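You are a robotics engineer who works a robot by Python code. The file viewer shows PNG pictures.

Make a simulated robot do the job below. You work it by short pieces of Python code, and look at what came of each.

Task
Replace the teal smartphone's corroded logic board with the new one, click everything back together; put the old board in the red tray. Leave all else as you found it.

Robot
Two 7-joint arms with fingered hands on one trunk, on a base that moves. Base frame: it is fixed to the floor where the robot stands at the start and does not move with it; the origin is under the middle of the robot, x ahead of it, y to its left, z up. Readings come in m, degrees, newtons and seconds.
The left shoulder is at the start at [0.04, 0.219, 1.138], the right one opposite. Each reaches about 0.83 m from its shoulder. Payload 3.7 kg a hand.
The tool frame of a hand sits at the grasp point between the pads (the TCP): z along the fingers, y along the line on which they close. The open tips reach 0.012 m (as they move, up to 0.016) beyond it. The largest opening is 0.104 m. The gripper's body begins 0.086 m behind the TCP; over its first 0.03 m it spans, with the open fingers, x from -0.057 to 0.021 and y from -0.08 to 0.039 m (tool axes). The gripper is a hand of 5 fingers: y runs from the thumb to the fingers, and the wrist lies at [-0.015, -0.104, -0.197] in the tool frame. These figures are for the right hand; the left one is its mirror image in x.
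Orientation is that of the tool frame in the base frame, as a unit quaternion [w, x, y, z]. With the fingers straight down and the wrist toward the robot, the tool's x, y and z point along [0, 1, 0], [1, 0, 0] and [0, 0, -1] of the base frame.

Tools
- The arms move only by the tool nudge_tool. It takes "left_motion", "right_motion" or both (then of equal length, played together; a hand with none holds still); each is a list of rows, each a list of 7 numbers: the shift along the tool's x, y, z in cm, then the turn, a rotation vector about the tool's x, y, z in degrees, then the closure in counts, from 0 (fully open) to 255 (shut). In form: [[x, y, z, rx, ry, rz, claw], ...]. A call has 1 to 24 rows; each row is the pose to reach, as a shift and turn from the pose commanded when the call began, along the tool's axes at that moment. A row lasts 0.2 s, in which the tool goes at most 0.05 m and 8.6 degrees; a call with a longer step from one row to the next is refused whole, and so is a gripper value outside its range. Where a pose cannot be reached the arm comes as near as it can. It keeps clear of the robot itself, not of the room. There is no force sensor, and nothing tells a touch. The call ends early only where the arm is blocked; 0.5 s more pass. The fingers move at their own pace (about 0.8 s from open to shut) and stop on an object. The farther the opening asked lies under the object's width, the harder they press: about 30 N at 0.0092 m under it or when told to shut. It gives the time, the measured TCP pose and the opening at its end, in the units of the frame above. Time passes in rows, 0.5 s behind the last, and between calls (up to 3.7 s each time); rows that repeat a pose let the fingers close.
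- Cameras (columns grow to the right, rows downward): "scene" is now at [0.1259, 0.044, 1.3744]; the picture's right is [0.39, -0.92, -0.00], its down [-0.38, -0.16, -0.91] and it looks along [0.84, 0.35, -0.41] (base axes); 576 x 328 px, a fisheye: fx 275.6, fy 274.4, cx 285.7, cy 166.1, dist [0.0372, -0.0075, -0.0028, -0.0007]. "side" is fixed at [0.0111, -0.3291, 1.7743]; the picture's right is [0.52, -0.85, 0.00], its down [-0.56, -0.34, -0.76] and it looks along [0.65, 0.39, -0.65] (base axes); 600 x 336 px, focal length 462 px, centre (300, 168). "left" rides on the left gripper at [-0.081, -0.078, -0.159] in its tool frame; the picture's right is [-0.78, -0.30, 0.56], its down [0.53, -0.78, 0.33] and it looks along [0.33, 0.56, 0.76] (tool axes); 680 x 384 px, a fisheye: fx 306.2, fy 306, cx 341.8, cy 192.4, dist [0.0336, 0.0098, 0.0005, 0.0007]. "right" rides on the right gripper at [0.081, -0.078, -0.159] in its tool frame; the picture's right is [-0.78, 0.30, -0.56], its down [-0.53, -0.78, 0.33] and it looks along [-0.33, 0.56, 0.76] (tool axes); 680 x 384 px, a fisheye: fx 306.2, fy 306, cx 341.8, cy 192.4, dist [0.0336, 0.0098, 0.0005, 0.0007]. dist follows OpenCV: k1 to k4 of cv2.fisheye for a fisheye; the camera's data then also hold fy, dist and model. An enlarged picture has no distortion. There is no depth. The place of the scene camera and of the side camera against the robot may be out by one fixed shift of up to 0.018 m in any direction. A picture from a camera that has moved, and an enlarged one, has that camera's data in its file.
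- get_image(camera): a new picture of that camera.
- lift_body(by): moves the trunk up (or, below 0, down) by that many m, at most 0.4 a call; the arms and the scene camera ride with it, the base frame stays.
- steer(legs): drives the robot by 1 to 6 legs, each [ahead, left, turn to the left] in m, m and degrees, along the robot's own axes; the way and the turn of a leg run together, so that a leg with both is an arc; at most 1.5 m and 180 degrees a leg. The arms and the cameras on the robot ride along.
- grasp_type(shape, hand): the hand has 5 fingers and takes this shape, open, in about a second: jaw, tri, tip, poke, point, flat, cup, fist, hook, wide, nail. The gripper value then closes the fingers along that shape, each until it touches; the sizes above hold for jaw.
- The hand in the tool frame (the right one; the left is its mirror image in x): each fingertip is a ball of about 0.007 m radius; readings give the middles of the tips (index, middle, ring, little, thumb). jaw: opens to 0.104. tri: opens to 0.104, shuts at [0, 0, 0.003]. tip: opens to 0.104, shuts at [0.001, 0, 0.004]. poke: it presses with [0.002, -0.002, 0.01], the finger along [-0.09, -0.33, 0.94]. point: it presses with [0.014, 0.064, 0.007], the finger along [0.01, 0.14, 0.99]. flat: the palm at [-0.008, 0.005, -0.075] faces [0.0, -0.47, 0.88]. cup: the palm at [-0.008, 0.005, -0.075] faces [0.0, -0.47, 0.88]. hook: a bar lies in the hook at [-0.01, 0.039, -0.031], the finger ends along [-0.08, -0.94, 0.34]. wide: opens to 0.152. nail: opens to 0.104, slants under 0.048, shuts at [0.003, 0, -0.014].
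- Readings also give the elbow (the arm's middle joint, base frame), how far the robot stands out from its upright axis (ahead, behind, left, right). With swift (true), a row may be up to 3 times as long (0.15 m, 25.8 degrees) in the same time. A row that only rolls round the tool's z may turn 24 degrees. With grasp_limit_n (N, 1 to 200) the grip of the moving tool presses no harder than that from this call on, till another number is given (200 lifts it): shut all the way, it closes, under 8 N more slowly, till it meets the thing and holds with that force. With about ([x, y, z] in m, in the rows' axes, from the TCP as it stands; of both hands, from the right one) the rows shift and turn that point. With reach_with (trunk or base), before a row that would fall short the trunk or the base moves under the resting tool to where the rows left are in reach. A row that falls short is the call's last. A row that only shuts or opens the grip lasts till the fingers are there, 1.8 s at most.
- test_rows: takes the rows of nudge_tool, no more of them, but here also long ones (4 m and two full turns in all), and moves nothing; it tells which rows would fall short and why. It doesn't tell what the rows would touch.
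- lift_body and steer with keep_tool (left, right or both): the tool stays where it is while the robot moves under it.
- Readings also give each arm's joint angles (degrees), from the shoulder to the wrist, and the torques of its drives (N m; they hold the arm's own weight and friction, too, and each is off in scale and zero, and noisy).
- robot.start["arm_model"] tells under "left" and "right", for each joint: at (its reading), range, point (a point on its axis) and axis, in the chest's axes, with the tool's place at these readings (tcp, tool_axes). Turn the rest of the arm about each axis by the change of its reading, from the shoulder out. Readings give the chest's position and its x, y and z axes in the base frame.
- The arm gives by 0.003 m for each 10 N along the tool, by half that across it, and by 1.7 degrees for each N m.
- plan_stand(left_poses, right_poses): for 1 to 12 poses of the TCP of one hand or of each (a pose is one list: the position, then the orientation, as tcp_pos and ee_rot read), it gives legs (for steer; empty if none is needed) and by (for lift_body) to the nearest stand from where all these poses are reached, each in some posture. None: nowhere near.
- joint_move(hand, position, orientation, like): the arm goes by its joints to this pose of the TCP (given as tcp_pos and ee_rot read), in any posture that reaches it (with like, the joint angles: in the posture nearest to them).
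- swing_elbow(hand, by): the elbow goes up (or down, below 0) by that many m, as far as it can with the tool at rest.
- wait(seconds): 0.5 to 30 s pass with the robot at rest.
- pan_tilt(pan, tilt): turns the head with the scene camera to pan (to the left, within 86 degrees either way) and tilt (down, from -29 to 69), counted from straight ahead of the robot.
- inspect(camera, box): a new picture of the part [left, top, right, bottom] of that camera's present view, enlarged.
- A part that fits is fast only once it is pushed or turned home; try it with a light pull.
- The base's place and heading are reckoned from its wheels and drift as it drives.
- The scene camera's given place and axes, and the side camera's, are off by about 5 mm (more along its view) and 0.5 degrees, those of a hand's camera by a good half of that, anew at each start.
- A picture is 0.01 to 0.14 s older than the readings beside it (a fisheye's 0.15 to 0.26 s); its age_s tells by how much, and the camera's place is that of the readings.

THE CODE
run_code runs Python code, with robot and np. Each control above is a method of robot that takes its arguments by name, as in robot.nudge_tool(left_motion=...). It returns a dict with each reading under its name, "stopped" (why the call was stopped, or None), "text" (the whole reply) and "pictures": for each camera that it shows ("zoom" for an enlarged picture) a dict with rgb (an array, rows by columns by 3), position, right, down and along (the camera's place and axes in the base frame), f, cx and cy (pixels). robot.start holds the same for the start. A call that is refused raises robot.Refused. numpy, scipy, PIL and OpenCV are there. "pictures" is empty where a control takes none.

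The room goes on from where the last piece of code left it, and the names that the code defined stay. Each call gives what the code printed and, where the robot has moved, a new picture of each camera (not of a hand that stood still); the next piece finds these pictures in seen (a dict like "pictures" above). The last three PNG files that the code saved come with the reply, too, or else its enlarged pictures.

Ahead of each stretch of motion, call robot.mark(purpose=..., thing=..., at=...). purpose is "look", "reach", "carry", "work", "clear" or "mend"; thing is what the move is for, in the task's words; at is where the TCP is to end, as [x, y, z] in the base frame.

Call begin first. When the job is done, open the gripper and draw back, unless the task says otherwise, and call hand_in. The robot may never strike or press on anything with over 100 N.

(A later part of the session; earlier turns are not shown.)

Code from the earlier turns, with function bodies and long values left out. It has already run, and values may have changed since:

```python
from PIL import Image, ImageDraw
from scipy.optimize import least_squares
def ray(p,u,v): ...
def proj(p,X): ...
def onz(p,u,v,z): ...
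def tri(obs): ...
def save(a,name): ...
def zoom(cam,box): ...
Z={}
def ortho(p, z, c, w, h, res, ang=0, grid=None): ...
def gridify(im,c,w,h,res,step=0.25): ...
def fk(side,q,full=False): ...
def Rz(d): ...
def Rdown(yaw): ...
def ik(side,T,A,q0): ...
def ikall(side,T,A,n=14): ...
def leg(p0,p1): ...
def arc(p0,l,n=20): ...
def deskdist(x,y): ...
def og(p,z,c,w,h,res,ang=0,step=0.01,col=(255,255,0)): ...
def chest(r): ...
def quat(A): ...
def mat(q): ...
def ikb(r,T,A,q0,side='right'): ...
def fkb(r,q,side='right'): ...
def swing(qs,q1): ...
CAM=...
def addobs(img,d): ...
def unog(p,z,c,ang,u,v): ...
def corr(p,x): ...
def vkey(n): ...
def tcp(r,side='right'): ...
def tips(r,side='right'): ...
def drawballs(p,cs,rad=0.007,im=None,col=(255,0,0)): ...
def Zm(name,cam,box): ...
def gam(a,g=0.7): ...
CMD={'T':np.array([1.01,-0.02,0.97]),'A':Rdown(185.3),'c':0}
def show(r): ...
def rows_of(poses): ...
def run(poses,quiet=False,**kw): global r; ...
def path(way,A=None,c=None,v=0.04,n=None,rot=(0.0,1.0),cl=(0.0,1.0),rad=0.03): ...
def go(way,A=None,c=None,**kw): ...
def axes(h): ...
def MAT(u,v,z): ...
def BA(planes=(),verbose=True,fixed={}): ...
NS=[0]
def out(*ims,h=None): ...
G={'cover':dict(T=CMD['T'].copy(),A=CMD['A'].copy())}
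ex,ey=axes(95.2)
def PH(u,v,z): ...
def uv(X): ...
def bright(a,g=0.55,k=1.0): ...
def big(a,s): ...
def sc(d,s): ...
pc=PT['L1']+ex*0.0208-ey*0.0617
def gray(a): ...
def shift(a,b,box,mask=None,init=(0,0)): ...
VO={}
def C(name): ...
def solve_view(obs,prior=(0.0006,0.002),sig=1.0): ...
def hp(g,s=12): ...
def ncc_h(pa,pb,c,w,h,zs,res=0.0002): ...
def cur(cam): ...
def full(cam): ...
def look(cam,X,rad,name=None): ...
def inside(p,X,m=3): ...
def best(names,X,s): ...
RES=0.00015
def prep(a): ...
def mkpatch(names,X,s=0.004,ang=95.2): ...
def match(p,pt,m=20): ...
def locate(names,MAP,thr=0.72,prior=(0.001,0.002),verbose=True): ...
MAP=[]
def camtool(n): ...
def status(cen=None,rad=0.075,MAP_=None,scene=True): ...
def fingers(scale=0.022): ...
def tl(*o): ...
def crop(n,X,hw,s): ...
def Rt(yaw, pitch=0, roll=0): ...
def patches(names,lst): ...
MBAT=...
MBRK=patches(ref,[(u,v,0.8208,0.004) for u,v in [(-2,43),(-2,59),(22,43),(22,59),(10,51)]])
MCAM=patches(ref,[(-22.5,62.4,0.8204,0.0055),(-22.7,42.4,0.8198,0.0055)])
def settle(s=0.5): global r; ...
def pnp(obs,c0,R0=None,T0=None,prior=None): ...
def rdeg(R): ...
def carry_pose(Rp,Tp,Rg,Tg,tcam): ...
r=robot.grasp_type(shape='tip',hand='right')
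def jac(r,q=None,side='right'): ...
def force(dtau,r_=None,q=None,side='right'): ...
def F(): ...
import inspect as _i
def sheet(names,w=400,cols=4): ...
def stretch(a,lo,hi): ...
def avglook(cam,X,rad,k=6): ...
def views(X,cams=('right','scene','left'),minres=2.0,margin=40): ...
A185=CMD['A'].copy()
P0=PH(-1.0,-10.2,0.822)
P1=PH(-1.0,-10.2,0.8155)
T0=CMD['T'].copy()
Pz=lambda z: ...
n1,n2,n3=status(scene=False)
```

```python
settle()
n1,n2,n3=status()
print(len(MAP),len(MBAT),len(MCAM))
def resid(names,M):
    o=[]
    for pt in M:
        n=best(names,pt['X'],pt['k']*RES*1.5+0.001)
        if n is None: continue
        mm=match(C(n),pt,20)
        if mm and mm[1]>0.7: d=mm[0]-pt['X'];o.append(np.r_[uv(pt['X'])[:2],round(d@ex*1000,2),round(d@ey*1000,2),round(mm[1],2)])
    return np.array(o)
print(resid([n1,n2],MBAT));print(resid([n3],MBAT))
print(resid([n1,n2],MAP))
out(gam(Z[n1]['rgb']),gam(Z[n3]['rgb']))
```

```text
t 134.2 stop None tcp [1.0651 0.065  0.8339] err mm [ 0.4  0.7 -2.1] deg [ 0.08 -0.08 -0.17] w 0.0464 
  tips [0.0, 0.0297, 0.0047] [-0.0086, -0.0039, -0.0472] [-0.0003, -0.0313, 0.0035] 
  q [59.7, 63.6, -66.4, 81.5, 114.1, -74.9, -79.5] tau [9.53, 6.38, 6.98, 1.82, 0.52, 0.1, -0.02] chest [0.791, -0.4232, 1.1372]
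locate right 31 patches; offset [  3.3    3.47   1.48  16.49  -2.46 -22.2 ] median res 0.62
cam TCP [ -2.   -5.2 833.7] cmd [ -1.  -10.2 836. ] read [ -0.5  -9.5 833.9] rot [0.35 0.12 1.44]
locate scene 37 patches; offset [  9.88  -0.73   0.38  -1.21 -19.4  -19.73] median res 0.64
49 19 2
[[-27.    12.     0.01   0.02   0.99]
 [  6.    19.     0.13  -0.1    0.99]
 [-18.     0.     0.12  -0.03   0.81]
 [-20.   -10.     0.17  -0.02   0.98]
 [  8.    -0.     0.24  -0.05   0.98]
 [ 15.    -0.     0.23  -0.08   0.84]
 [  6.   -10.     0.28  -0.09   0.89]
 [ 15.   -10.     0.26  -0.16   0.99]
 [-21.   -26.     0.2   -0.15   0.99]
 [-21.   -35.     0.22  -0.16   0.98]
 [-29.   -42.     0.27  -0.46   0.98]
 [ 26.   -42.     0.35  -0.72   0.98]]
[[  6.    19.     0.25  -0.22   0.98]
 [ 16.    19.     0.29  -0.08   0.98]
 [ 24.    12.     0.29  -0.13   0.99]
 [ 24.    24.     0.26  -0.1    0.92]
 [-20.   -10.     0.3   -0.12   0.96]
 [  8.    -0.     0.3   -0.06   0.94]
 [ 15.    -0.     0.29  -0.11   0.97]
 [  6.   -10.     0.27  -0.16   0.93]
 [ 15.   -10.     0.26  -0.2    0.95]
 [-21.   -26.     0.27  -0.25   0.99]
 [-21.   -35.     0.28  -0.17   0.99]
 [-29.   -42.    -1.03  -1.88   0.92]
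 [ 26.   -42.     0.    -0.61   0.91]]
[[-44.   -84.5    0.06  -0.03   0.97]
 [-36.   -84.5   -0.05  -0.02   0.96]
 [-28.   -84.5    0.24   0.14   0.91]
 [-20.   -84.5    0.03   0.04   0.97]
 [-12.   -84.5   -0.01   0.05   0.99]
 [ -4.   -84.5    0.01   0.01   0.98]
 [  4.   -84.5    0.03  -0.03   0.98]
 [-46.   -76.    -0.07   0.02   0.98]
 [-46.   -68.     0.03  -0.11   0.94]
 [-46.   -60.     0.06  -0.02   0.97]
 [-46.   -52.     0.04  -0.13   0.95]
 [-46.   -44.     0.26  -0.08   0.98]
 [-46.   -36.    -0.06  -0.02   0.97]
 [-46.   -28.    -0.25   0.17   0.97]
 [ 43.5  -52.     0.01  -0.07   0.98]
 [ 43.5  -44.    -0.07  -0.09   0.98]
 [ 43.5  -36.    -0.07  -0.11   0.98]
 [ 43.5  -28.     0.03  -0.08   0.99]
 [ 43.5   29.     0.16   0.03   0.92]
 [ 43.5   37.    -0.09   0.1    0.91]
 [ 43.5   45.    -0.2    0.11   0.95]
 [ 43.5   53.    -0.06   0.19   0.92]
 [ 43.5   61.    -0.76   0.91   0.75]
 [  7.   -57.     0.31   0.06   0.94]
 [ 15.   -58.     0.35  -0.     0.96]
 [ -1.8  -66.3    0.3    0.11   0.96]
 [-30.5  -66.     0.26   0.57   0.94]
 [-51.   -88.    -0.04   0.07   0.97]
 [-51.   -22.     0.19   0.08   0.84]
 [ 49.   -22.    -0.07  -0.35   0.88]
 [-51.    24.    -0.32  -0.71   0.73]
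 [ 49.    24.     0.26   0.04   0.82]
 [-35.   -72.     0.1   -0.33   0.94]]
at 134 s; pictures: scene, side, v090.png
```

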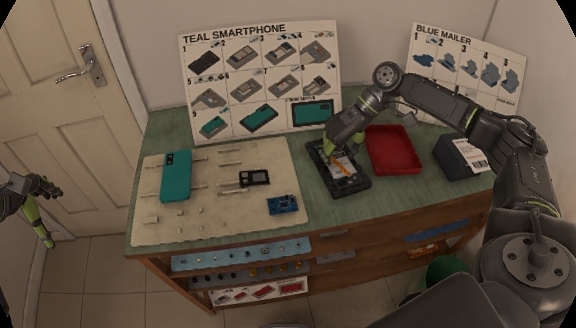

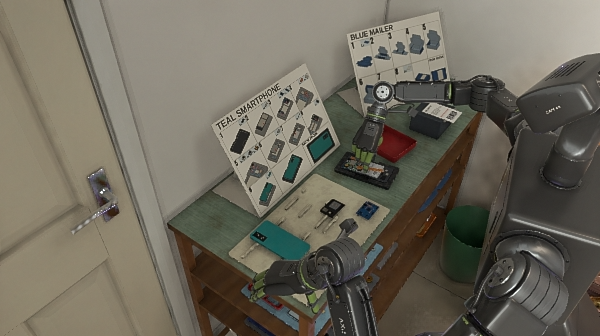

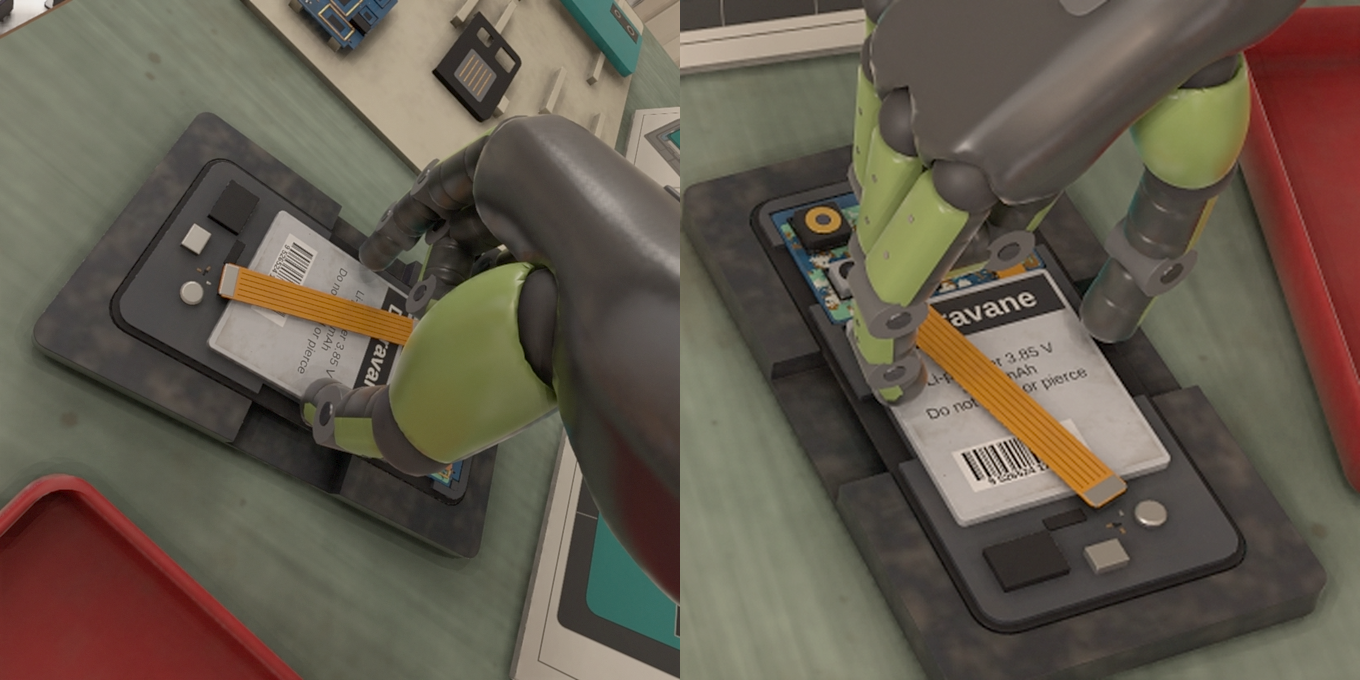

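```python
NOW=(n1,n2,n3)
MJIG=[p for p in MAP if abs(uv(p['X'])[0]+1.5)>40 or abs(uv(p['X'])[1])>82]
MFR=[p for p in MAP if not(abs(uv(p['X'])[0]+1.5)>40 or abs(uv(p['X'])[1])>82)]
print(len(MJIG),[tuple(uv(p['X'])) for p in MFR])
keys={}
for k in Z:
    if k.startswith('z') and CAM[k] in('right',) and int(k[1:])>=144 and vkey(k) in VO: keys.setdefault(vkey(k),[]).append(k)
for kk,ns in keys.items():
    a=resid(ns,MFR);b=resid(ns,MBAT);j=resid(ns,MJIG)
    f=lambda a:(len(a),np.round(np.median(a[:,2:4],0),2)) if len(a) else None
    print(ns,'jig',f(j),'frame',f(a),'bat',f(b))
```

```text
44 [(np.float64(7.0), np.float64(-57.0), np.float64(816.3)), (np.float64(15.0), np.float64(-58.0), np.float64(818.0)), (np.float64(-1.8), np.float64(-66.3), np.float64(818.6)), (np.float64(-30.5), np.float64(-66.0), np.float64(817.8)), (np.float64(-35.0), np.float64(-72.0), np.float64(815.5))]
['z144', 'z148'] jig None frame None bat (9, array([-0.02,  0.23]))
['z150', 'z151'] jig (25, array([0.07, 0.01])) frame (5, array([ 0.08, -0.05])) bat (7, array([-0.23,  0.39]))
['z153', 'z154', 'z158'] jig (27, array([0.05, 0.  ])) frame (5, array([ 0.08, -0.03])) bat (6, array([-0.18,  0.32]))
['z160', 'z161', 'z165'] jig (25, array([0.04, 0.03])) frame (5, array([ 0.1 , -0.05])) bat (6, array([-0.16,  0.4 ]))
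['z167', 'z168', 'z172'] jig (25, array([-0.03,  0.05])) frame (5, array([ 0.  , -0.07])) bat (6, array([0.19, 0.34]))
['z174', 'z175', 'z179'] jig (27, array([-0.06,  0.01])) frame (5, array([-0.02, -0.08])) bat (11, array([0.23, 0.18]))
['z181', 'z182', 'z186', 'z187', 'z188'] jig (23, array([-0.02,  0.04])) frame (5, array([ 0.09, -0.17])) bat (3, array([0.28, 0.35]))
['z190', 'z191'] jig (21, array([-0.07,  0.08])) frame (5, array([ 0.17, -0.29])) bat (3, array([0.21, 0.28]))
['z193'] jig (21, array([-0.07, -0.02])) frame (4, array([ 0.13, -0.45])) bat (2, array([0.18, 0.2 ]))
['z194', 'z198', 'z200', 'z201'] jig (21, array([-0.08, -0.01])) frame (4, array([ 0.18, -0.1 ])) bat (4, array([0.16, 0.29]))
['z208', 'z209', 'z215'] jig (23, array([-0.02,  0.  ])) frame (5, array([0.17, 0.09])) bat (2, array([ 0.17, -0.62]))
['z217', 'z218', 'z224'] jig (26, array([ 0.01, -0.01])) frame (5, array([0.14, 0.01])) bat (5, array([0.26, 0.29]))
['z226', 'z227', 'z231'] jig (25, array([-0.02,  0.01])) frame (5, array([0.1 , 0.11])) bat (15, array([0.25, 0.33]))
['z233', 'z234', 'z238'] jig (26, array([-0.02,  0.04])) frame (5, array([0.09, 0.11])) bat (12, array([-0.16,  0.38]))
['z240', 'z241'] jig (26, array([-0.03, -0.  ])) frame (5, array([0.12, 0.12])) bat (12, array([-0.24,  0.37]))
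['z243', 'z244', 'z248', 'z249', 'z250'] jig (28, array([-0.01,  0.03])) frame (5, array([0.11, 0.12])) bat (10, array([-0.29,  0.12]))
['z254', 'z255', 'z259'] jig (26, array([-0.04,  0.  ])) frame (5, array([0.11, 0.11])) bat (13, array([-0.31, -0.08]))
['z261', 'z262', 'z266'] jig (28, array([-0.02,  0.02])) frame (5, array([0.16, 0.12])) bat (9, array([-0.26,  0.13]))
['z268', 'z269', 'z273'] jig (28, array([0.  , 0.02])) frame (5, array([0.16, 0.11])) bat (9, array([-0.27,  0.13]))
['z275', 'z276'] jig (26, array([0., 0.])) frame (5, array([0.15, 0.14])) bat (11, array([-0.34,  0.22]))
['z278', 'z279', 'z283', 'z285', 'z289', 'z290'] jig (28, array([-0.03,  0.04])) frame (5, array([0.12, 0.13])) bat (6, array([0.28, 0.32]))
['z299', 'z300'] jig (25, array([-0.02,  0.  ])) frame (5, array([0.17, 0.14])) bat (11, array([0.27, 0.31]))
['z302', 'z303'] jig (26, array([ 0.  , -0.02])) frame (5, array([0.15, 0.13])) bat (11, array([-0.31,  0.36]))
['z307', 'z308'] jig (28, array([-0.02, -0.04])) frame (5, array([0.24, 0.06])) bat (13, array([ 0.22, -0.07]))
['z312', 'z313'] jig (28, array([ 0., -0.])) frame (5, array([0.3 , 0.06])) bat (12, array([ 0.22, -0.1 ]))
at 134 s; pictures: none, as the robot has not moved
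```

```python
MB_R=patches(['z273'],[(26,31,0.816,0.002),(26,44,0.816,0.0025),(27,36,0.816,0.002),(20,42,0.816,0.0025),(28.5,63,0.816,0.0015)])
MCU=patches(['z273'],[(22,54,0.8187,0.003),(22,64,0.8187,0.003)])
MTAB=patches(['z273'],[(23,35.5,0.818,0.0015)])
for kk,ns in keys.items():
    f=lambda a:(len(a),np.round(np.median(a[:,2:4],0),2)) if len(a) else None
    print(ns[0],'board',f(resid(ns,MB_R)),'copper',f(resid(ns,MCU)),'tab',f(resid(ns,MTAB)),'bat',f(resid(ns,MBAT)))
MB_L=patches(['z140'],[(-28,32,0.816,0.003),(-20,32,0.816,0.003),(-30,50,0.816,0.0025),(-14,47,0.816,0.002),(-11,63,0.816,0.003),(-30,40,0.816,0.002)])
keys2={}
for k in Z:
    if k.startswith('z') and CAM[k]=='scene' and int(k[1:])>=130 and vkey(k) in VO: keys2.setdefault(vkey(k),[]).append(k)
for kk,ns in keys2.items():
    print(ns[0],'jig',f(resid(ns,MJIG)),'frame',f(resid(ns,MFR)),'board',f(resid(ns,MB_L)),'cams',f(resid(ns,MCAM)),'bat',f(resid(ns,MBAT)))
```

```text
z144 board None copper None tab None bat (9, array([-0.02,  0.23]))
z150 board (1, array([-0.09, -0.86])) copper (1, array([ 0.29, -0.24])) tab None bat (7, array([-0.23,  0.39]))
z153 board (1, array([-0.13, -0.77])) copper (1, array([ 0.08, -0.25])) tab None bat (6, array([-0.18,  0.32]))
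z160 board (1, array([-0.09, -0.32])) copper (1, array([ 0.02, -0.26])) tab None bat (6, array([-0.16,  0.4 ]))
z167 board (1, array([-0.27, -0.32])) copper (1, array([-0.06,  0.01])) tab None bat (6, array([0.19, 0.34]))
z174 board (1, array([-0.34, -0.24])) copper None tab None bat (11, array([0.23, 0.18]))
z181 board (4, array([ 0.  , -0.12])) copper (2, array([ 0.  , -0.26])) tab None bat (3, array([0.28, 0.35]))
z190 board (4, array([-0.08, -0.22])) copper (2, array([-0.06, -0.35])) tab None bat (3, array([0.21, 0.28]))
z193 board (4, array([-0.03, -0.24])) copper (2, array([ 0.  , -0.38])) tab None bat (2, array([0.18, 0.2 ]))
z194 board (4, array([-0.05, -0.22])) copper (2, array([-0.02, -0.39])) tab None bat (4, array([0.16, 0.29]))
z208 board (4, array([-0.  , -0.11])) copper (2, array([-0.  , -0.18])) tab None bat (2, array([ 0.17, -0.62]))
z217 board (1, array([-0.18, -0.48])) copper (2, array([-0.02, -0.14])) tab None bat (5, array([0.26, 0.29]))
z226 board None copper None tab None bat (15, array([0.25, 0.33]))
z233 board (1, array([ 0.  , -0.52])) copper (1, array([ 0.05, -0.03])) tab None bat (12, array([-0.16,  0.38]))
z240 board (1, array([-0.22, -2.42])) copper (1, array([ 0.01, -0.11])) tab None bat (12, array([-0.24,  0.37]))
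z243 board (5, array([0.02, 0.03])) copper (2, array([0.02, 0.08])) tab (1, array([-0.05,  0.03])) bat (10, array([-0.29,  0.12]))
z254 board (1, array([-0.01, -2.03])) copper (1, array([ 0.01, -0.11])) tab None bat (13, array([-0.31, -0.08]))
z261 board (5, array([ 0.01, -0.11])) copper (2, array([-0.03, -0.09])) tab (1, array([-0.16, -0.15])) bat (9, array([-0.26,  0.13]))
z268 board (5, array([0.01, 0.  ])) copper (2, array([ 0., -0.])) tab (1, array([-0.02, -0.02])) bat (9, array([-0.27,  0.13]))
z275 board (1, array([-0.17, -0.23])) copper (1, array([ 0.13, -0.09])) tab None bat (11, array([-0.34,  0.22]))
z278 board (2, array([ 0.94, -0.04])) copper (1, array([ 0.15, -0.04])) tab None bat (6, array([0.28, 0.32]))
z299 board (1, array([-0.05, -0.67])) copper None tab None bat (11, array([0.27, 0.31]))
z302 board (1, array([ 0.11, -2.61])) copper (1, array([ 0.16, -0.14])) tab None bat (11, array([-0.31,  0.36]))
z307 board (1, array([-1.68,  2.11])) copper None tab None bat (13, array([ 0.22, -0.07]))
z312 board (1, array([-0.29, -0.4 ])) copper None tab (1, array([ 0.41, -0.92])) bat (12, array([ 0.22, -0.1 ]))
z136 jig (38, array([ 0.  , -0.07])) frame (5, array([-0.22, -0.24])) board (6, array([-0.02, -0.  ])) cams (1, array([0.16, 0.29])) bat (19, array([-0.01,  0.1 ]))
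z146 jig (30, array([-0.1 , -0.04])) frame (5, array([-0.37, -0.35])) board (2, array([-0.18, -0.04])) cams (1, array([-0.02,  0.28])) bat (13, array([-0.11,  0.11]))
z156 jig (30, array([ 0.03, -0.02])) frame (5, array([-0.14, -0.32])) board (2, array([-0.02,  0.04])) cams (1, array([0.13, 0.41])) bat (7, array([-0.18,  0.14]))
z163 jig (29, array([ 0.02, -0.02])) frame (5, array([-0.18, -0.34])) board (2, array([-0.06,  0.04])) cams (1, array([0.11, 0.42])) bat (7, array([-0.15,  0.23]))
z170 jig (29, array([-0.08, -0.02])) frame (5, array([-0.3 , -0.31])) board (2, array([-0.06, -0.04])) cams (1, array([0.08, 0.32])) bat (8, array([0.24, 0.18]))
z184 jig (25, array([-0.04,  0.03])) frame (5, array([-0.27, -0.16])) board (6, array([-0.1 ,  0.13])) cams (1, array([0.03, 0.39])) bat (4, array([0.16, 0.24]))
z196 jig (27, array([-0.07, -0.02])) frame (5, array([-0.15, -0.36])) board (6, array([-0.1 ,  0.15])) cams (1, array([0.05, 0.33])) bat (4, array([0.16, 0.23]))
z203 jig (28, array([-0.04, -0.06])) frame (5, array([-0.12, -0.23])) board (6, array([-0.07,  0.14])) cams (1, array([0.1 , 0.34])) bat (4, array([0.18, 0.22]))
z211 jig (27, array([-0.05, -0.01])) frame (5, array([-0.22,  0.08])) board (6, array([-0.12,  0.02])) cams (1, array([0.04, 0.28])) bat (5, array([0.21, 0.12]))
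z220 jig (29, array([-0.73,  0.55])) frame (5, array([-0.91,  0.42])) board (6, array([-0.5 ,  0.62])) cams (1, array([-0.27,  0.93])) bat (9, array([-0.39,  0.64]))
z229 jig (31, array([-0.67,  0.25])) frame (5, array([-0.9 ,  0.09])) board (3, array([-0.5 ,  0.38])) cams (1, array([-0.28,  0.71])) bat (14, array([-0.33,  0.44]))
z236 jig (30, array([-0.02,  0.02])) frame (5, array([-0.11, -0.06])) board (4, array([-0.1,  0.1])) cams (1, array([0.11, 0.4 ])) bat (14, array([-0.19,  0.26]))
z257 jig (30, array([-0.01, -0.01])) frame (5, array([-0.13, -0.04])) board (4, array([-0.06,  0.11])) cams (1, array([0.11, 0.37])) bat (14, array([-0.29, -0.12]))
z281 jig (18, array([0.66, 1.17])) frame (5, array([0.7 , 2.67])) board (4, array([-1.72,  1.58])) cams (1, array([-2.05,  1.96])) bat (4, array([-0.21,  1.99]))
at 134 s; pictures: none, as the robot has not moved
```

```python
t,A=G['bat2']['cam'];tp=np.array(G['bat2']['tips']);cs=[t+A@tp[0],t+A@tp[4]];print([uv(c) for c in cs])
print([(k,CAM[k]) for k in Z if k[0]=='z' and 300<=int(k[1:])<=312])
p=C('z303')
def zoomdraw(n,X,hw,s,cs,rad=0.006,lines=()):
    p=dict(C(n));q=proj(p,X);x0=max(0,int(q[0]-hw));y0=max(0,int(q[1]-hw))
    p['rgb']=big(bright(p['rgb'][y0:y0+2*hw,x0:x0+2*hw],0.5),s);p['f']*=s;p['cx']=(p['cx']-x0+0.5)*s-0.5;p['cy']=(p['cy']-y0+0.5)*s-0.5
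    im=Image.fromarray(drawballs(p,cs,rad));d=ImageDraw.Draw(im)
    for L,col in lines: d.line([tuple(x) for x in proj(p,np.array(L))],fill=col)
    return np.array(im)
locate(['z305'],MAP,0.6)
out(zoomdraw('z303',cs[0],100,4,cs),zoomdraw('z303',cs[1],100,4,cs))
out(zoomdraw('z305',cs[0],80,5,cs),zoomdraw('z305',cs[1],80,5,cs))
```

```text
[array([-38.6,  -7.2, 818.5]), array([ 32.6,  -8.9, 819.8])]
[('z300', 'right'), ('z302', 'right'), ('z303', 'right'), ('z305', 'scene'), ('z307', 'right'), ('z308', 'right'), ('z310', 'scene'), ('z312', 'right')]
locate scene 36 patches; offset [-0.34 -1.55  1.13 -0.92 -2.33  0.62] median res 0.62
at 134 s; pictures: v091.png, v092.png
```

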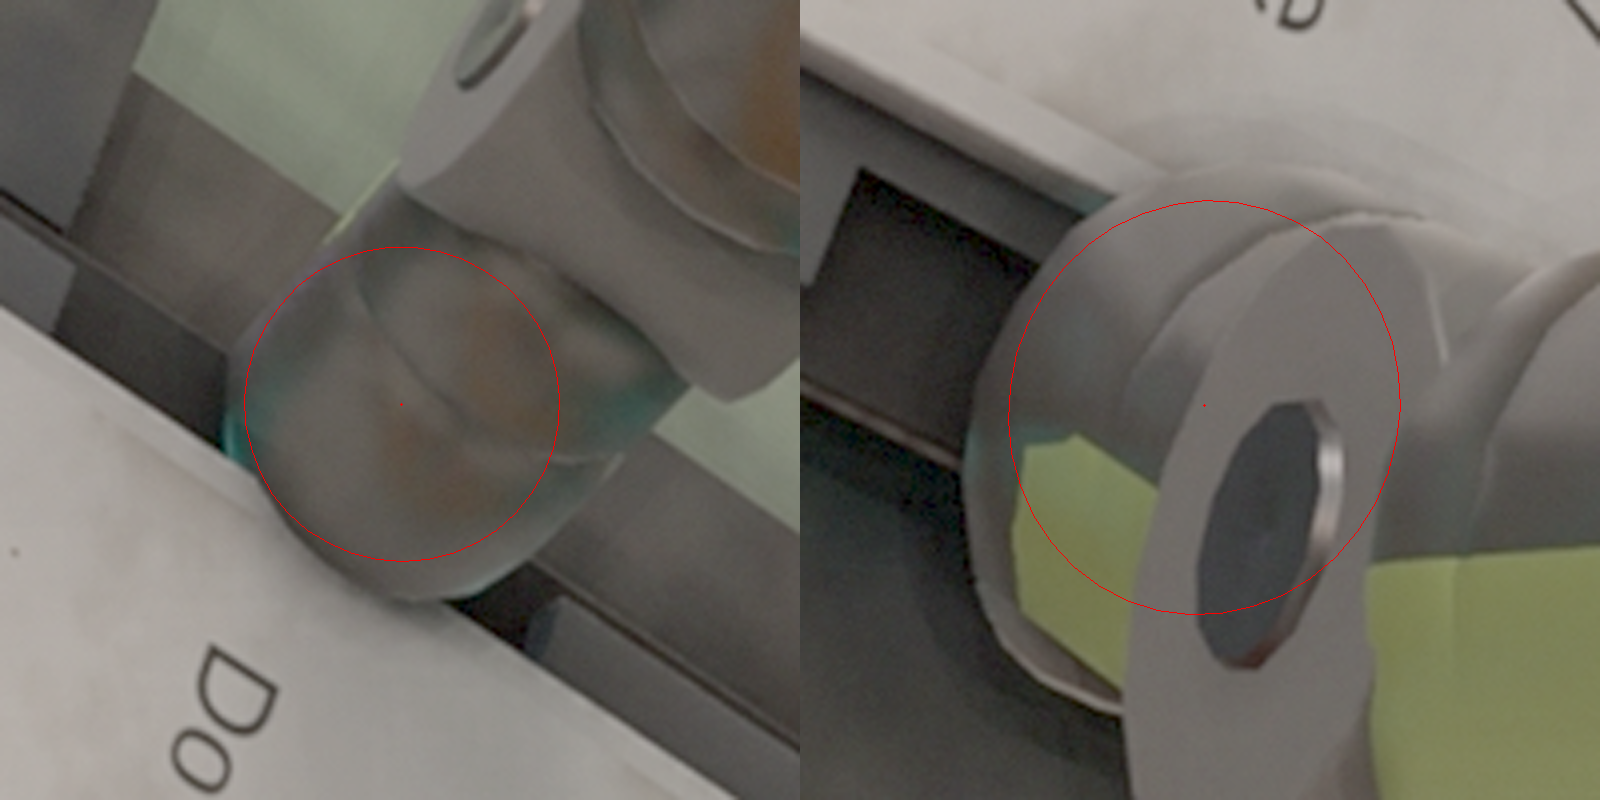

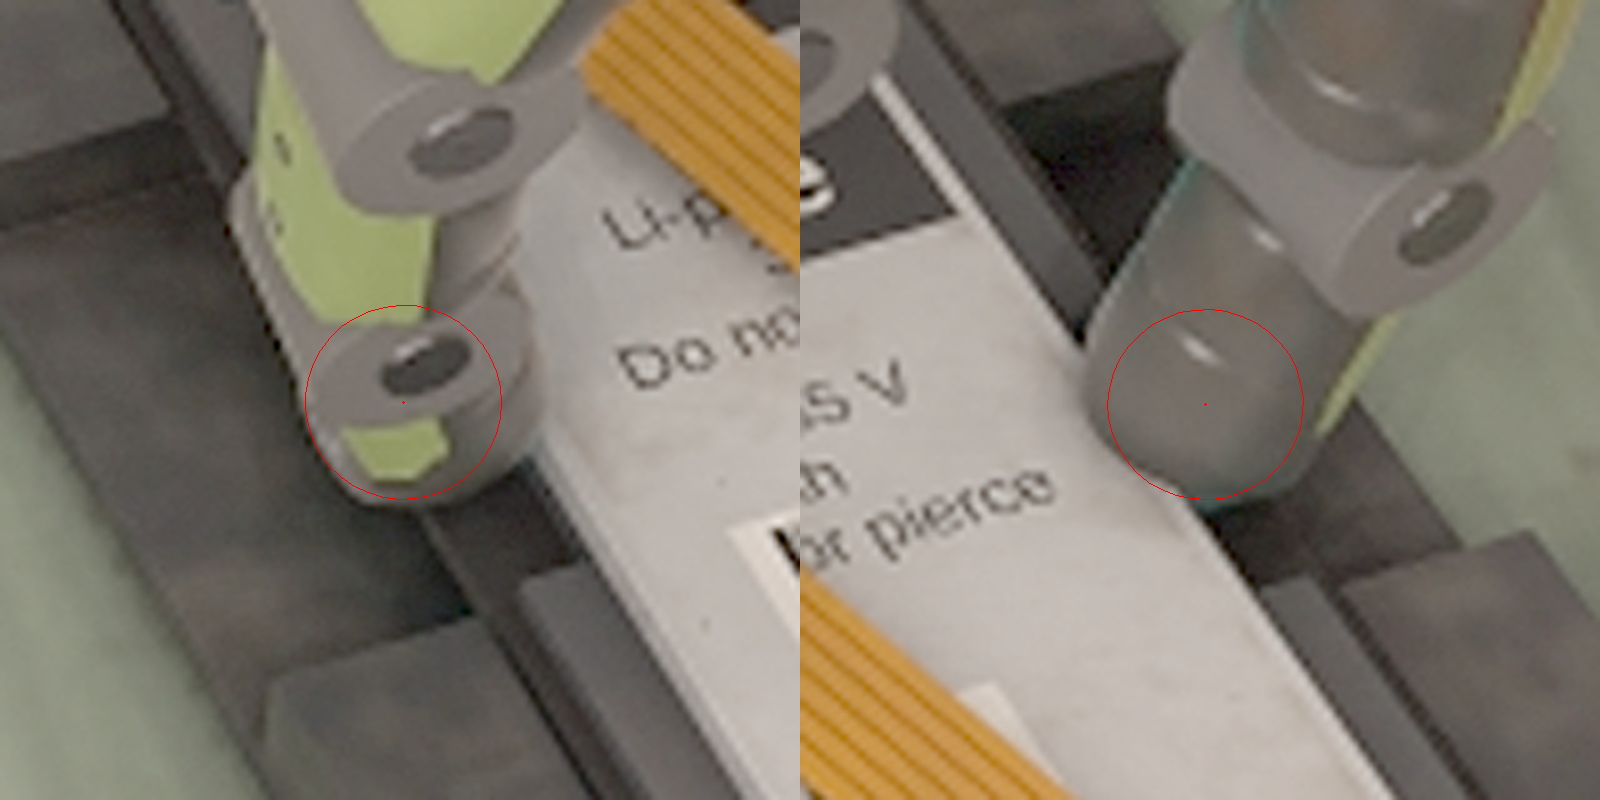

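```python
print([(k,CAM[k]) for k in Z if k[0]=='z' and int(k[1:])>=284])
def campose(n):
    p=C(n);return np.stack([p['right'],p['down'],p['along']],1),p['position']
# scene camera before (z284, free hand) and now, both located on the jig
locate(['z284'],MAP,0.6)
Rb,tb=campose('z284');Rn,tn=campose(NOW[2])
D=Rb@Rn.T   # map -> new place, if the camera stood still
c0=PH(0,0,0.815);c1=D@(c0-tn)+tb
print('scene: turn',rdeg(D),'shift',uv(c1)-uv(c0))
# static check: desk, tray
ST=[p for p in (mkpatch(['z284'],PH(u,v,z),0.006) for u,v,z in [(78,-55,0.82),(75,-20,0.82),(70,60,0.82),(-70,100,0.803),(-20,125,0.803),(20,122,0.803),(-115,-50,0.8045),(-110,-90,0.8045)]) if p]
n4=look('scene',PH(0,0,0.815),0.11);p=dict(Z[n4]);q=C('z284')
for k in('position','right','down','along'):p[k]=q[k]
for M,nm in((ST,'static'),):
    for pt in M:
        mm=match(p,pt,24)
        if mm: print(nm,uv(pt['X']),np.round(uv(mm[0])-uv(pt['X']),2),round(mm[1],2))
print(RES,pc,ex,ey)
```

```text
[('z284', 'scene'), ('z285', 'right'), ('z287', 'side'), ('z288', 'scene'), ('z289', 'right'), ('z290', 'right'), ('z294', 'scene'), ('z299', 'right'), ('z300', 'right'), ('z302', 'right'), ('z303', 'right'), ('z305', 'scene'), ('z307', 'right'), ('z308', 'right'), ('z310', 'scene'), ('z312', 'right'), ('z313', 'right'), ('z315', 'scene'), ('z316', 'scene')]
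locate scene 36 patches; offset [-0.21 -1.03  1.31 -0.27 -2.35  0.79] median res 0.56
scene: turn [-0.  0.  0.] shift [-0. -0.  0.]
static [ 78. -55. 820.] [0.  0.1 0. ] 0.98
static [ 75. -20. 820.] [0.1 0.2 0. ] 0.98
static [ 70.  60. 820.] [-0.5  0.3  0. ] 0.54
static [-20. 125. 803.] [0.  0.1 0. ] 0.88
static [-115.   -50.   804.5] [0.1 0.1 0. ] 1.0
0.00015 [1.0648 0.0746 0.8223] [0.9959 0.0906 0.    ] [-0.0906  0.9959  0.    ]
at 134 s; pictures: 539_zoom.png
```

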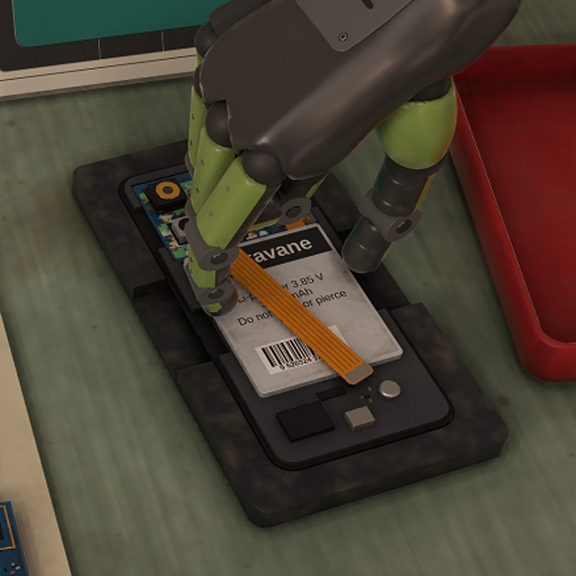

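```python
def fitplanar(p,M,m=40,thr=0.7,c0=None):
    c0=PH(0,0,0.815) if c0 is None else c0
    obs=[]
    for pt in M:
        mm=match(p,pt,m)
        if mm and mm[1]>thr: obs.append((pt['X'],mm[0],mm[2]))
    def f(x):
        R=Rz(x[2]);return np.concatenate([W@((R@(X-c0)+c0+np.r_[x[:2]/1000,0])-Y)[:2] for X,Y,W in obs])
    s=least_squares(f,np.zeros(3),loss='soft_l1');s=least_squares(f,s.x,loss='cauchy',f_scale=1.5)
    return s.x,len(obs),np.median(np.abs(s.fun))
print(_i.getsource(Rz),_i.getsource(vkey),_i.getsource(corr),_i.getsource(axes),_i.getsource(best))
x,n_,e=fitplanar(p,MJIG);print(x,n_,e)
x0,n_,e=fitplanar(C('z284'),MJIG);print(x0,n_,e)
```

```text
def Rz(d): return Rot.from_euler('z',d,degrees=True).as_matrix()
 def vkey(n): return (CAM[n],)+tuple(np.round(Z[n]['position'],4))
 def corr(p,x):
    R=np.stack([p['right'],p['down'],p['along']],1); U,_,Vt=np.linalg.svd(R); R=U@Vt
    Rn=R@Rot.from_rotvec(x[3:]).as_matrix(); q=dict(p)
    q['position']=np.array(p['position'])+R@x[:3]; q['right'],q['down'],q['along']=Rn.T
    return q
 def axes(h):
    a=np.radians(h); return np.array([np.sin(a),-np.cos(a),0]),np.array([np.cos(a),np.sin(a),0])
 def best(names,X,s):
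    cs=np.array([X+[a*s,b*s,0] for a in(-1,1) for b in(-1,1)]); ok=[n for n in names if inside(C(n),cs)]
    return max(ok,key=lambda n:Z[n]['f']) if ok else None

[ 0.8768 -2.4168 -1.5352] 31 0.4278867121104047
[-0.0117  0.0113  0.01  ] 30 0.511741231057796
at 134 s; pictures: none, as the robot has not moved
```

```python
HEAD=95.2;EPOCH=[]
ALLM=[MAP,MBAT,MCAM,MBRK,MB_R,MCU,MTAB,MB_L]
def movemap(x,last,c0=None):
    global pc,ex,ey,HEAD
    c0=PH(0,0,0.815) if c0 is None else c0;R=Rz(x[2]);d=np.r_[np.array(x[:2])/1000,0]
    f=lambda X:R@(X-c0)+c0+d
    seen_=set()
    for M in ALLM:
        for pt in M:
            if id(pt) in seen_: continue
            seen_.add(id(pt));pt['X']=f(pt['X']);pt['ang']+=x[2]
    pc=f(pc);HEAD+=x[2];ex,ey=axes(HEAD);EPOCH.append((last,R,c0,d))
def CP(n):
    p=dict(C(n))
    for last,R,c0,d in EPOCH:
        if int(n[1:])<=last:
            p['position']=R@(p['position']-c0)+c0+d
            for k in('right','down','along'):p[k]=R@p[k]
    return p
movemap(x,305)
for n in('z307','z312'): VO.pop(vkey(n),None)
n1,n2,n3=status()
print(HEAD,pc)
print(resid([n1,n2],MBAT)[:,2:4].mean(0))
```

```text
locate right 31 patches; offset [ 1.38 -0.38  0.98  0.4   0.84 -0.67] median res 0.59
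cam TCP [ -2.   -5.1 833.6] cmd [ -1.4  -7.8 836. ] read [ -1.   -7.1 833.9] rot [ 0.1  -0.11 -0.07]
locate scene 38 patches; offset [-0.27 -1.45  1.37 -0.8  -2.44  0.78] median res 0.67
93.66481420081952 [1.0656 0.0721 0.8223]
[ 0.2058 -0.1475]
at 134 s; pictures: 541_zoom.png, 542_zoom.png, 543_zoom.png
```

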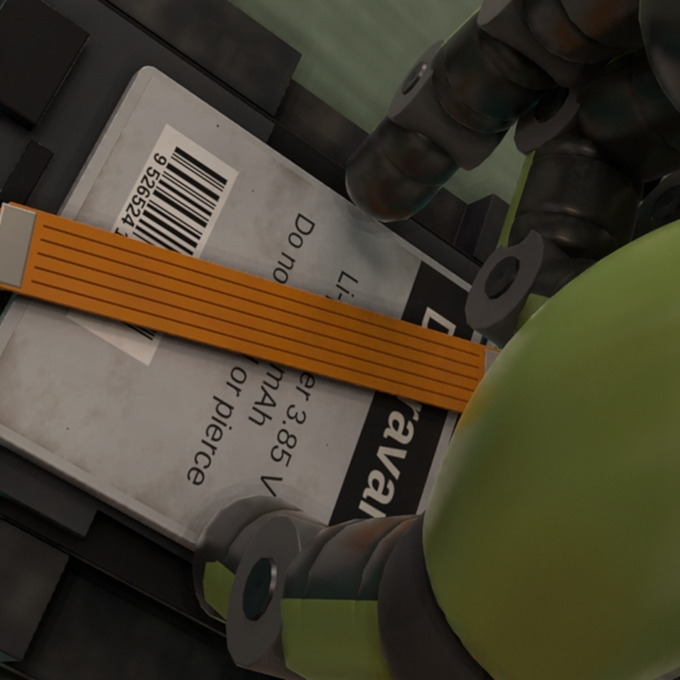

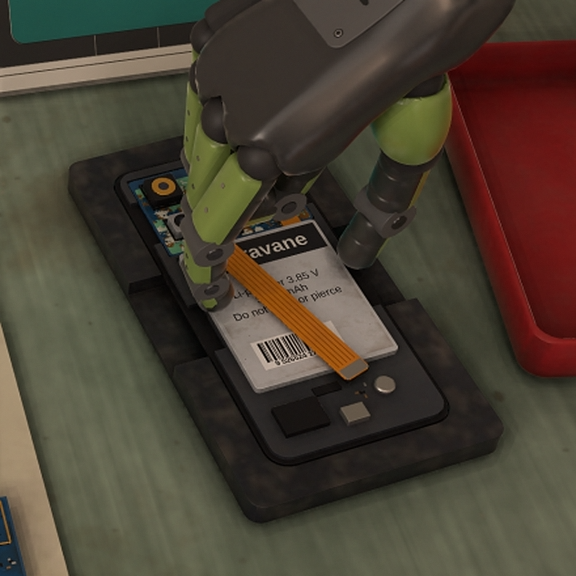

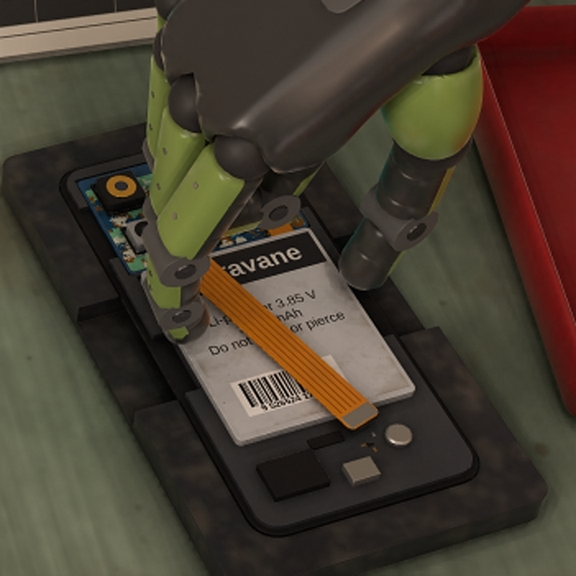

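```python
AB=Rt(HEAD+90,-0.8,0)
P=PH(-0.7,-11.2,0.8272)
robot.mark(purpose='mend',thing='battery',at=P.tolist())
go([P],AB,92,n=4,cl=(0,0.4),grasp_limit_n=6)
settle();F()
n1,n2,n3=status(scene=False)
t,A=camtool(n1);print([uv(t+A@np.array(r['right_fingertips'][i])) for i in(0,4)])
```

```text
t 135.9 stop None tcp [1.0638 0.0614 0.8273] err mm [-1.9  0.5  0.1] deg [ 0.1   0.1  -0.02] w 0.0665 
  tips [-0.0004, 0.0395, 0.0041] [-0.0086, -0.0039, -0.0472] [-0.0007, -0.0414, 0.0025] 
  q [58.1, 64.4, -66.1, 82.3, 114.9, -72.9, -79.3] tau [9.67, 6.04, 6.86, 1.88, 0.49, -0.01, 0.04] chest [0.791, -0.4233, 1.1372]
t 136.4 stop None tcp [1.0637 0.0614 0.8273] err mm [-2.   0.5  0.1] deg [ 0.1   0.1  -0.02] w 0.0665 
  tips [-0.0004, 0.0395, 0.0041] [-0.0086, -0.0039, -0.0472] [-0.0007, -0.0414, 0.0025] 
  q [58.1, 64.4, -66.1, 82.3, 114.9, -72.9, -79.3] tau [9.45, 6.37, 6.69, 1.86, 0.53, 0.08, -0.03] chest [0.791, -0.4233, 1.1372]
  F [-0.1 -0.1 -0.2]
locate right 28 patches; offset [ 2.08 -0.04  1.89 -0.47  0.38 -0.84] median res 0.61
cam TCP [ -3.   -8.4 827.3] cmd [ -0.7 -11.2 827.2] read [ -2.6 -10.6 827.3] rot [0.17 0.04 0.04]
[array([-42.6,  -8. , 823.7]), array([ 38.3,  -7.6, 824.2])]
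at 136 s; pictures: scene, right, side, 547_zoom.png, 548_zoom.png
```

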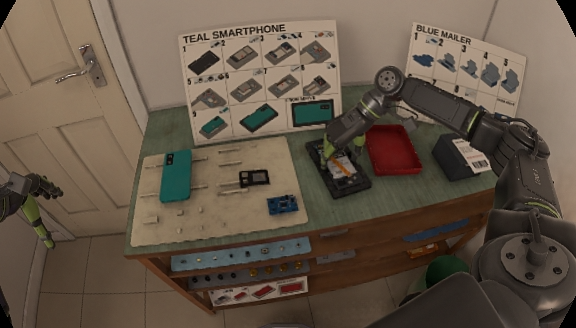

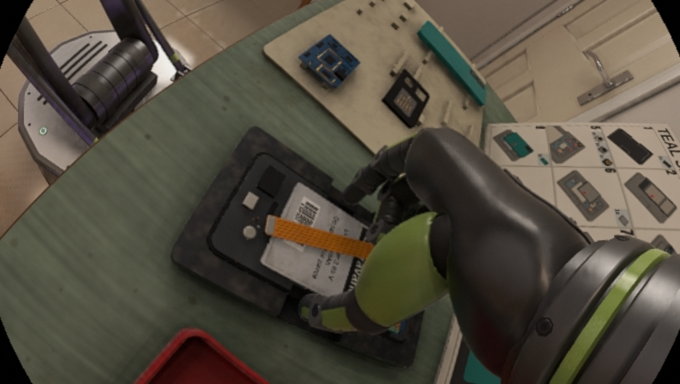

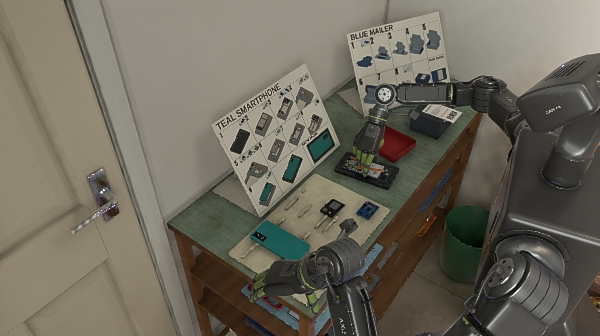

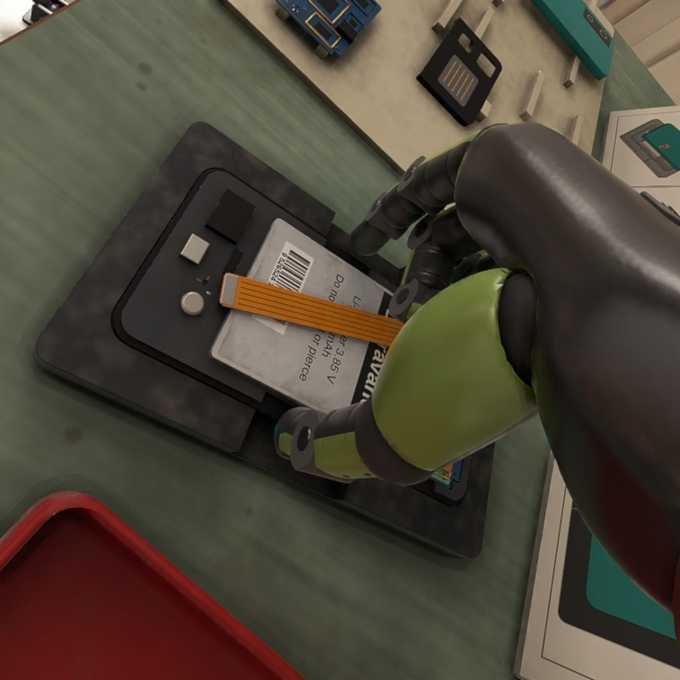

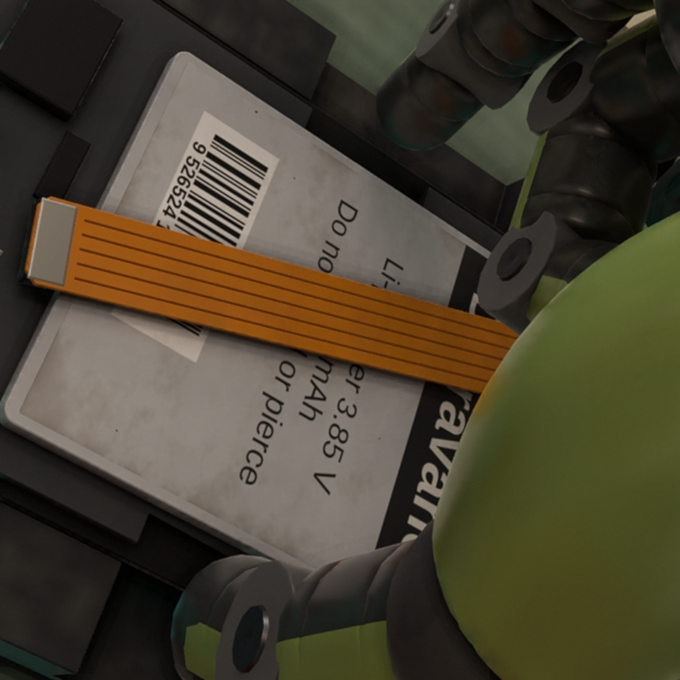

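```python
P=PH(0.0,-11.7,0.8248)
run([(P,AB,92),(P,AB,92),(P,AB,142)],grasp_limit_n=6)
F()
n1,n2,n3=status(scene=False)
t,A=camtool(n1);print([uv(t+A@np.array(r['right_fingertips'][i])) for i in(0,4)]);print(np.median(resid([n1,n2],MBAT)[:,2:4],0))
G['bat3']=dict(T=CMD['T'].copy(),A=AB,cam=(t,A),img=(n1,n2))
robot.mark(purpose='carry',thing='battery',at=(P+[0,0,0.008]).tolist())
run([(P+[0,0,0.003],AB,142),(P+[0,0,0.008],AB,142)])
F()
out(gam(Z[n2]['rgb']),gam(Z[look('right',CMD['T'],0.045)]['rgb']),gam(Z[look('scene',PH(0,-9,0.82),0.07)]['rgb']))
```

```text
t 138.2 stop None tcp [1.0664 0.0598 0.8271] err mm [ 0.  -0.7  2.3] deg [ 0.1   0.1  -0.02] w 0.0471 
  tips [0.0002, 0.0294, 0.0034] [-0.0091, -0.0035, -0.0527] [0.0005, -0.0318, 0.0031] 
  q [57.8, 64.6, -66.0, 82.5, 115.0, -72.7, -79.5] tau [8.72, 6.01, 5.6, 1.58, 0.08, 0.07, -0.01] chest [0.7908, -0.4237, 1.1372]
  F [ 0.3  0.  -3.3]
locate right 28 patches; offset [ 1.22 -1.13  0.96  0.87  1.39 -3.82] median res 0.51
cam TCP [ -2.9  -9.6 827.5] cmd [  0.  -11.7 824.8] read [ -0.  -12.4 827.1] rot [ 0.22 -0.02  0.05]
[array([-32.3,  -9.8, 824.5]), array([ 28.9, -10.1, 824. ])]
[ 2.495 -1.185]
t 140.4 stop None tcp [1.0656 0.0609 0.8334] err mm [-0.8  0.4  0.6] deg [ 0.1   0.1  -0.18] w 0.0444 
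  tips [0.0, 0.0291, 0.0036] [-0.0095, -0.004, -0.0478] [0.0, -0.0294, 0.0027] 
  q [58.3, 64.9, -65.7, 83.0, 115.0, -73.3, -78.8] tau [9.8, 6.01, 6.96, 1.76, 0.53, 0.04, -0.03] chest [0.791, -0.4234, 1.1372]
  F [ 0.2 -0.1  0.5]
at 140 s; pictures: scene, right, side
```

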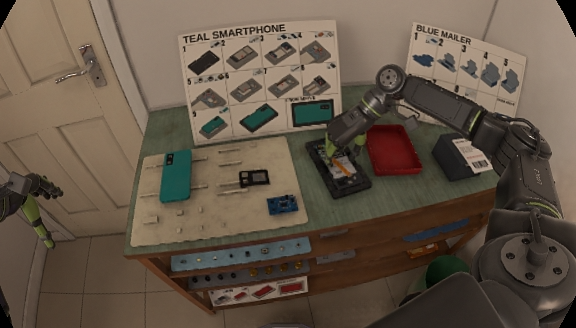

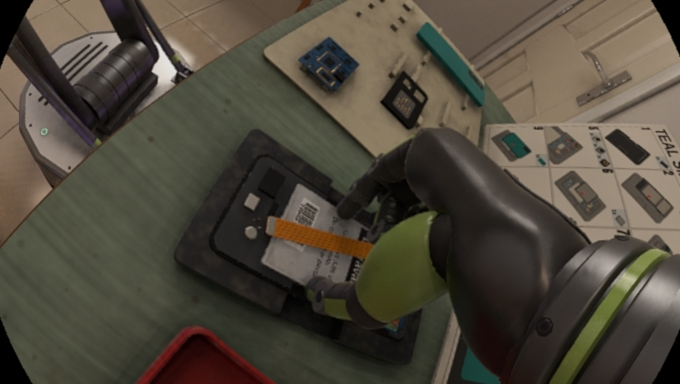

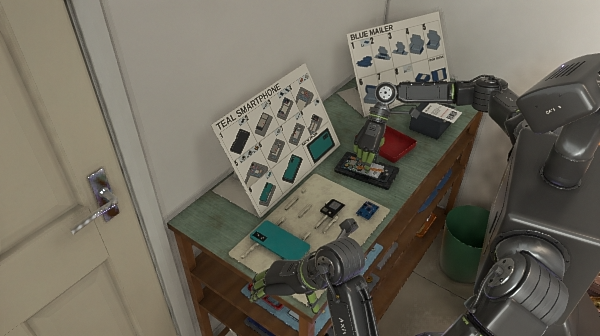

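```python
settle()
na,nb,nc=status()
print(resid([na,nb],MBAT));print(resid([nc],MBAT))
out(gam(Z[n2]['rgb']),gam(Z[nb]['rgb']),gam(Z[nc]['rgb']))
```

```text
t 140.9 stop None tcp [1.0653 0.061  0.8334] err mm [-1.1  0.5  0.6] deg [ 0.1   0.1  -0.02] w 0.0455 
  tips [-0.0001, 0.0301, 0.0036] [-0.0087, -0.0044, -0.0467] [-0.0002, -0.0315, 0.0031] 
  q [58.3, 64.9, -65.7, 83.0, 115.0, -73.4, -78.9] tau [9.55, 6.09, 6.92, 1.82, 0.55, 0.11, -0.02] chest [0.791, -0.4233, 1.1372]
locate right 30 patches; offset [ 1.55 -0.3   0.71  0.71  0.52 -1.81] median res 0.66
cam TCP [ -2.   -9.7 832.4] cmd [  0.  -11.7 832.8] read [ -1.1 -11.1 833.4] rot [ 0.11 -0.01  0.06]
locate scene 36 patches; offset [-0.11 -1.34  1.39 -0.58 -2.76  0.78] median res 0.67
[[-27.    12.     0.21   0.1    0.99]
 [  6.    19.     0.24  -0.07   0.77]
 [-18.     0.     0.25   0.11   0.77]
 [-20.   -10.     0.26   0.12   0.98]
 [  8.    -0.     0.29   0.12   0.99]
 [ 15.    -0.     0.29   0.11   0.82]
 [  6.   -10.     0.31   0.1    0.91]
 [ 15.   -10.     0.27   0.03   0.97]
 [-21.   -26.     0.24   0.03   0.99]
 [-21.   -35.     0.24   0.03   0.99]
 [-29.   -42.     0.28  -0.33   0.98]
 [ 26.   -42.     0.33  -0.55   0.97]]
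[[  6.    19.     0.31  -0.06   0.98]
 [ 16.    19.     0.35   0.05   0.98]
 [ 24.    12.     0.36   0.01   0.99]
 [ 24.    24.     0.46  -0.24   0.76]
 [-20.   -10.     0.35   0.03   0.88]
 [  8.    -0.     0.35   0.02   0.94]
 [ 15.    -0.     0.34   0.09   0.96]
 [  6.   -10.     0.32  -0.04   0.94]
 [ 15.   -10.     0.33  -0.01   0.96]
 [-21.   -26.     0.3   -0.08   0.99]
 [-21.   -35.     0.31   0.01   0.99]
 [-29.   -42.    -0.99  -1.75   0.91]
 [ 26.   -42.     0.02  -0.46   0.91]]
at 141 s; pictures: scene, side
```

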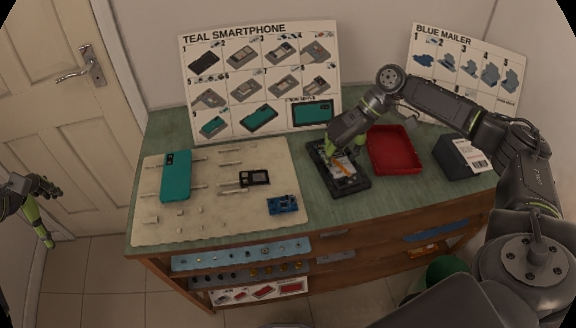

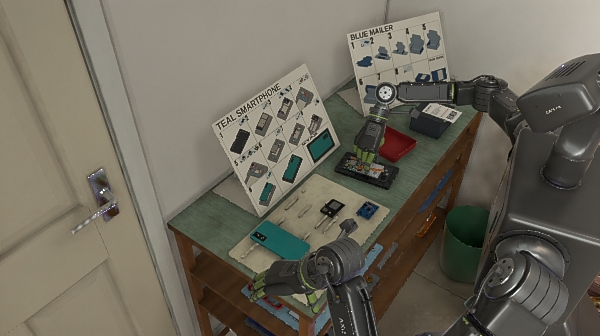

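```python
print(resid([n1,n2],MBAT))
out(gam(Z[n2]['rgb']),gam(Z[nb]['rgb']))
print(NS)
```

```text
[[-27.    12.     2.57  -1.21   0.98]
 [  6.    19.     2.51  -1.39   0.73]
 [-18.     0.     2.53  -1.17   0.76]
 [-20.   -10.     2.52  -1.1    0.94]
 [  8.    -0.     2.52  -1.23   0.98]
 [ 15.    -0.     2.48  -1.29   0.74]
 [  6.   -10.     2.51  -1.2    0.9 ]
 [ 15.   -10.     2.43  -1.3    0.84]
 [-21.   -26.     2.43  -1.15   0.99]
 [-21.   -35.     2.42  -1.11   1.  ]
 [-29.   -42.     0.11  -0.47   0.98]
 [ 26.   -42.     0.33  -0.63   0.97]]
[95]
at 141 s; pictures: v095.png
```

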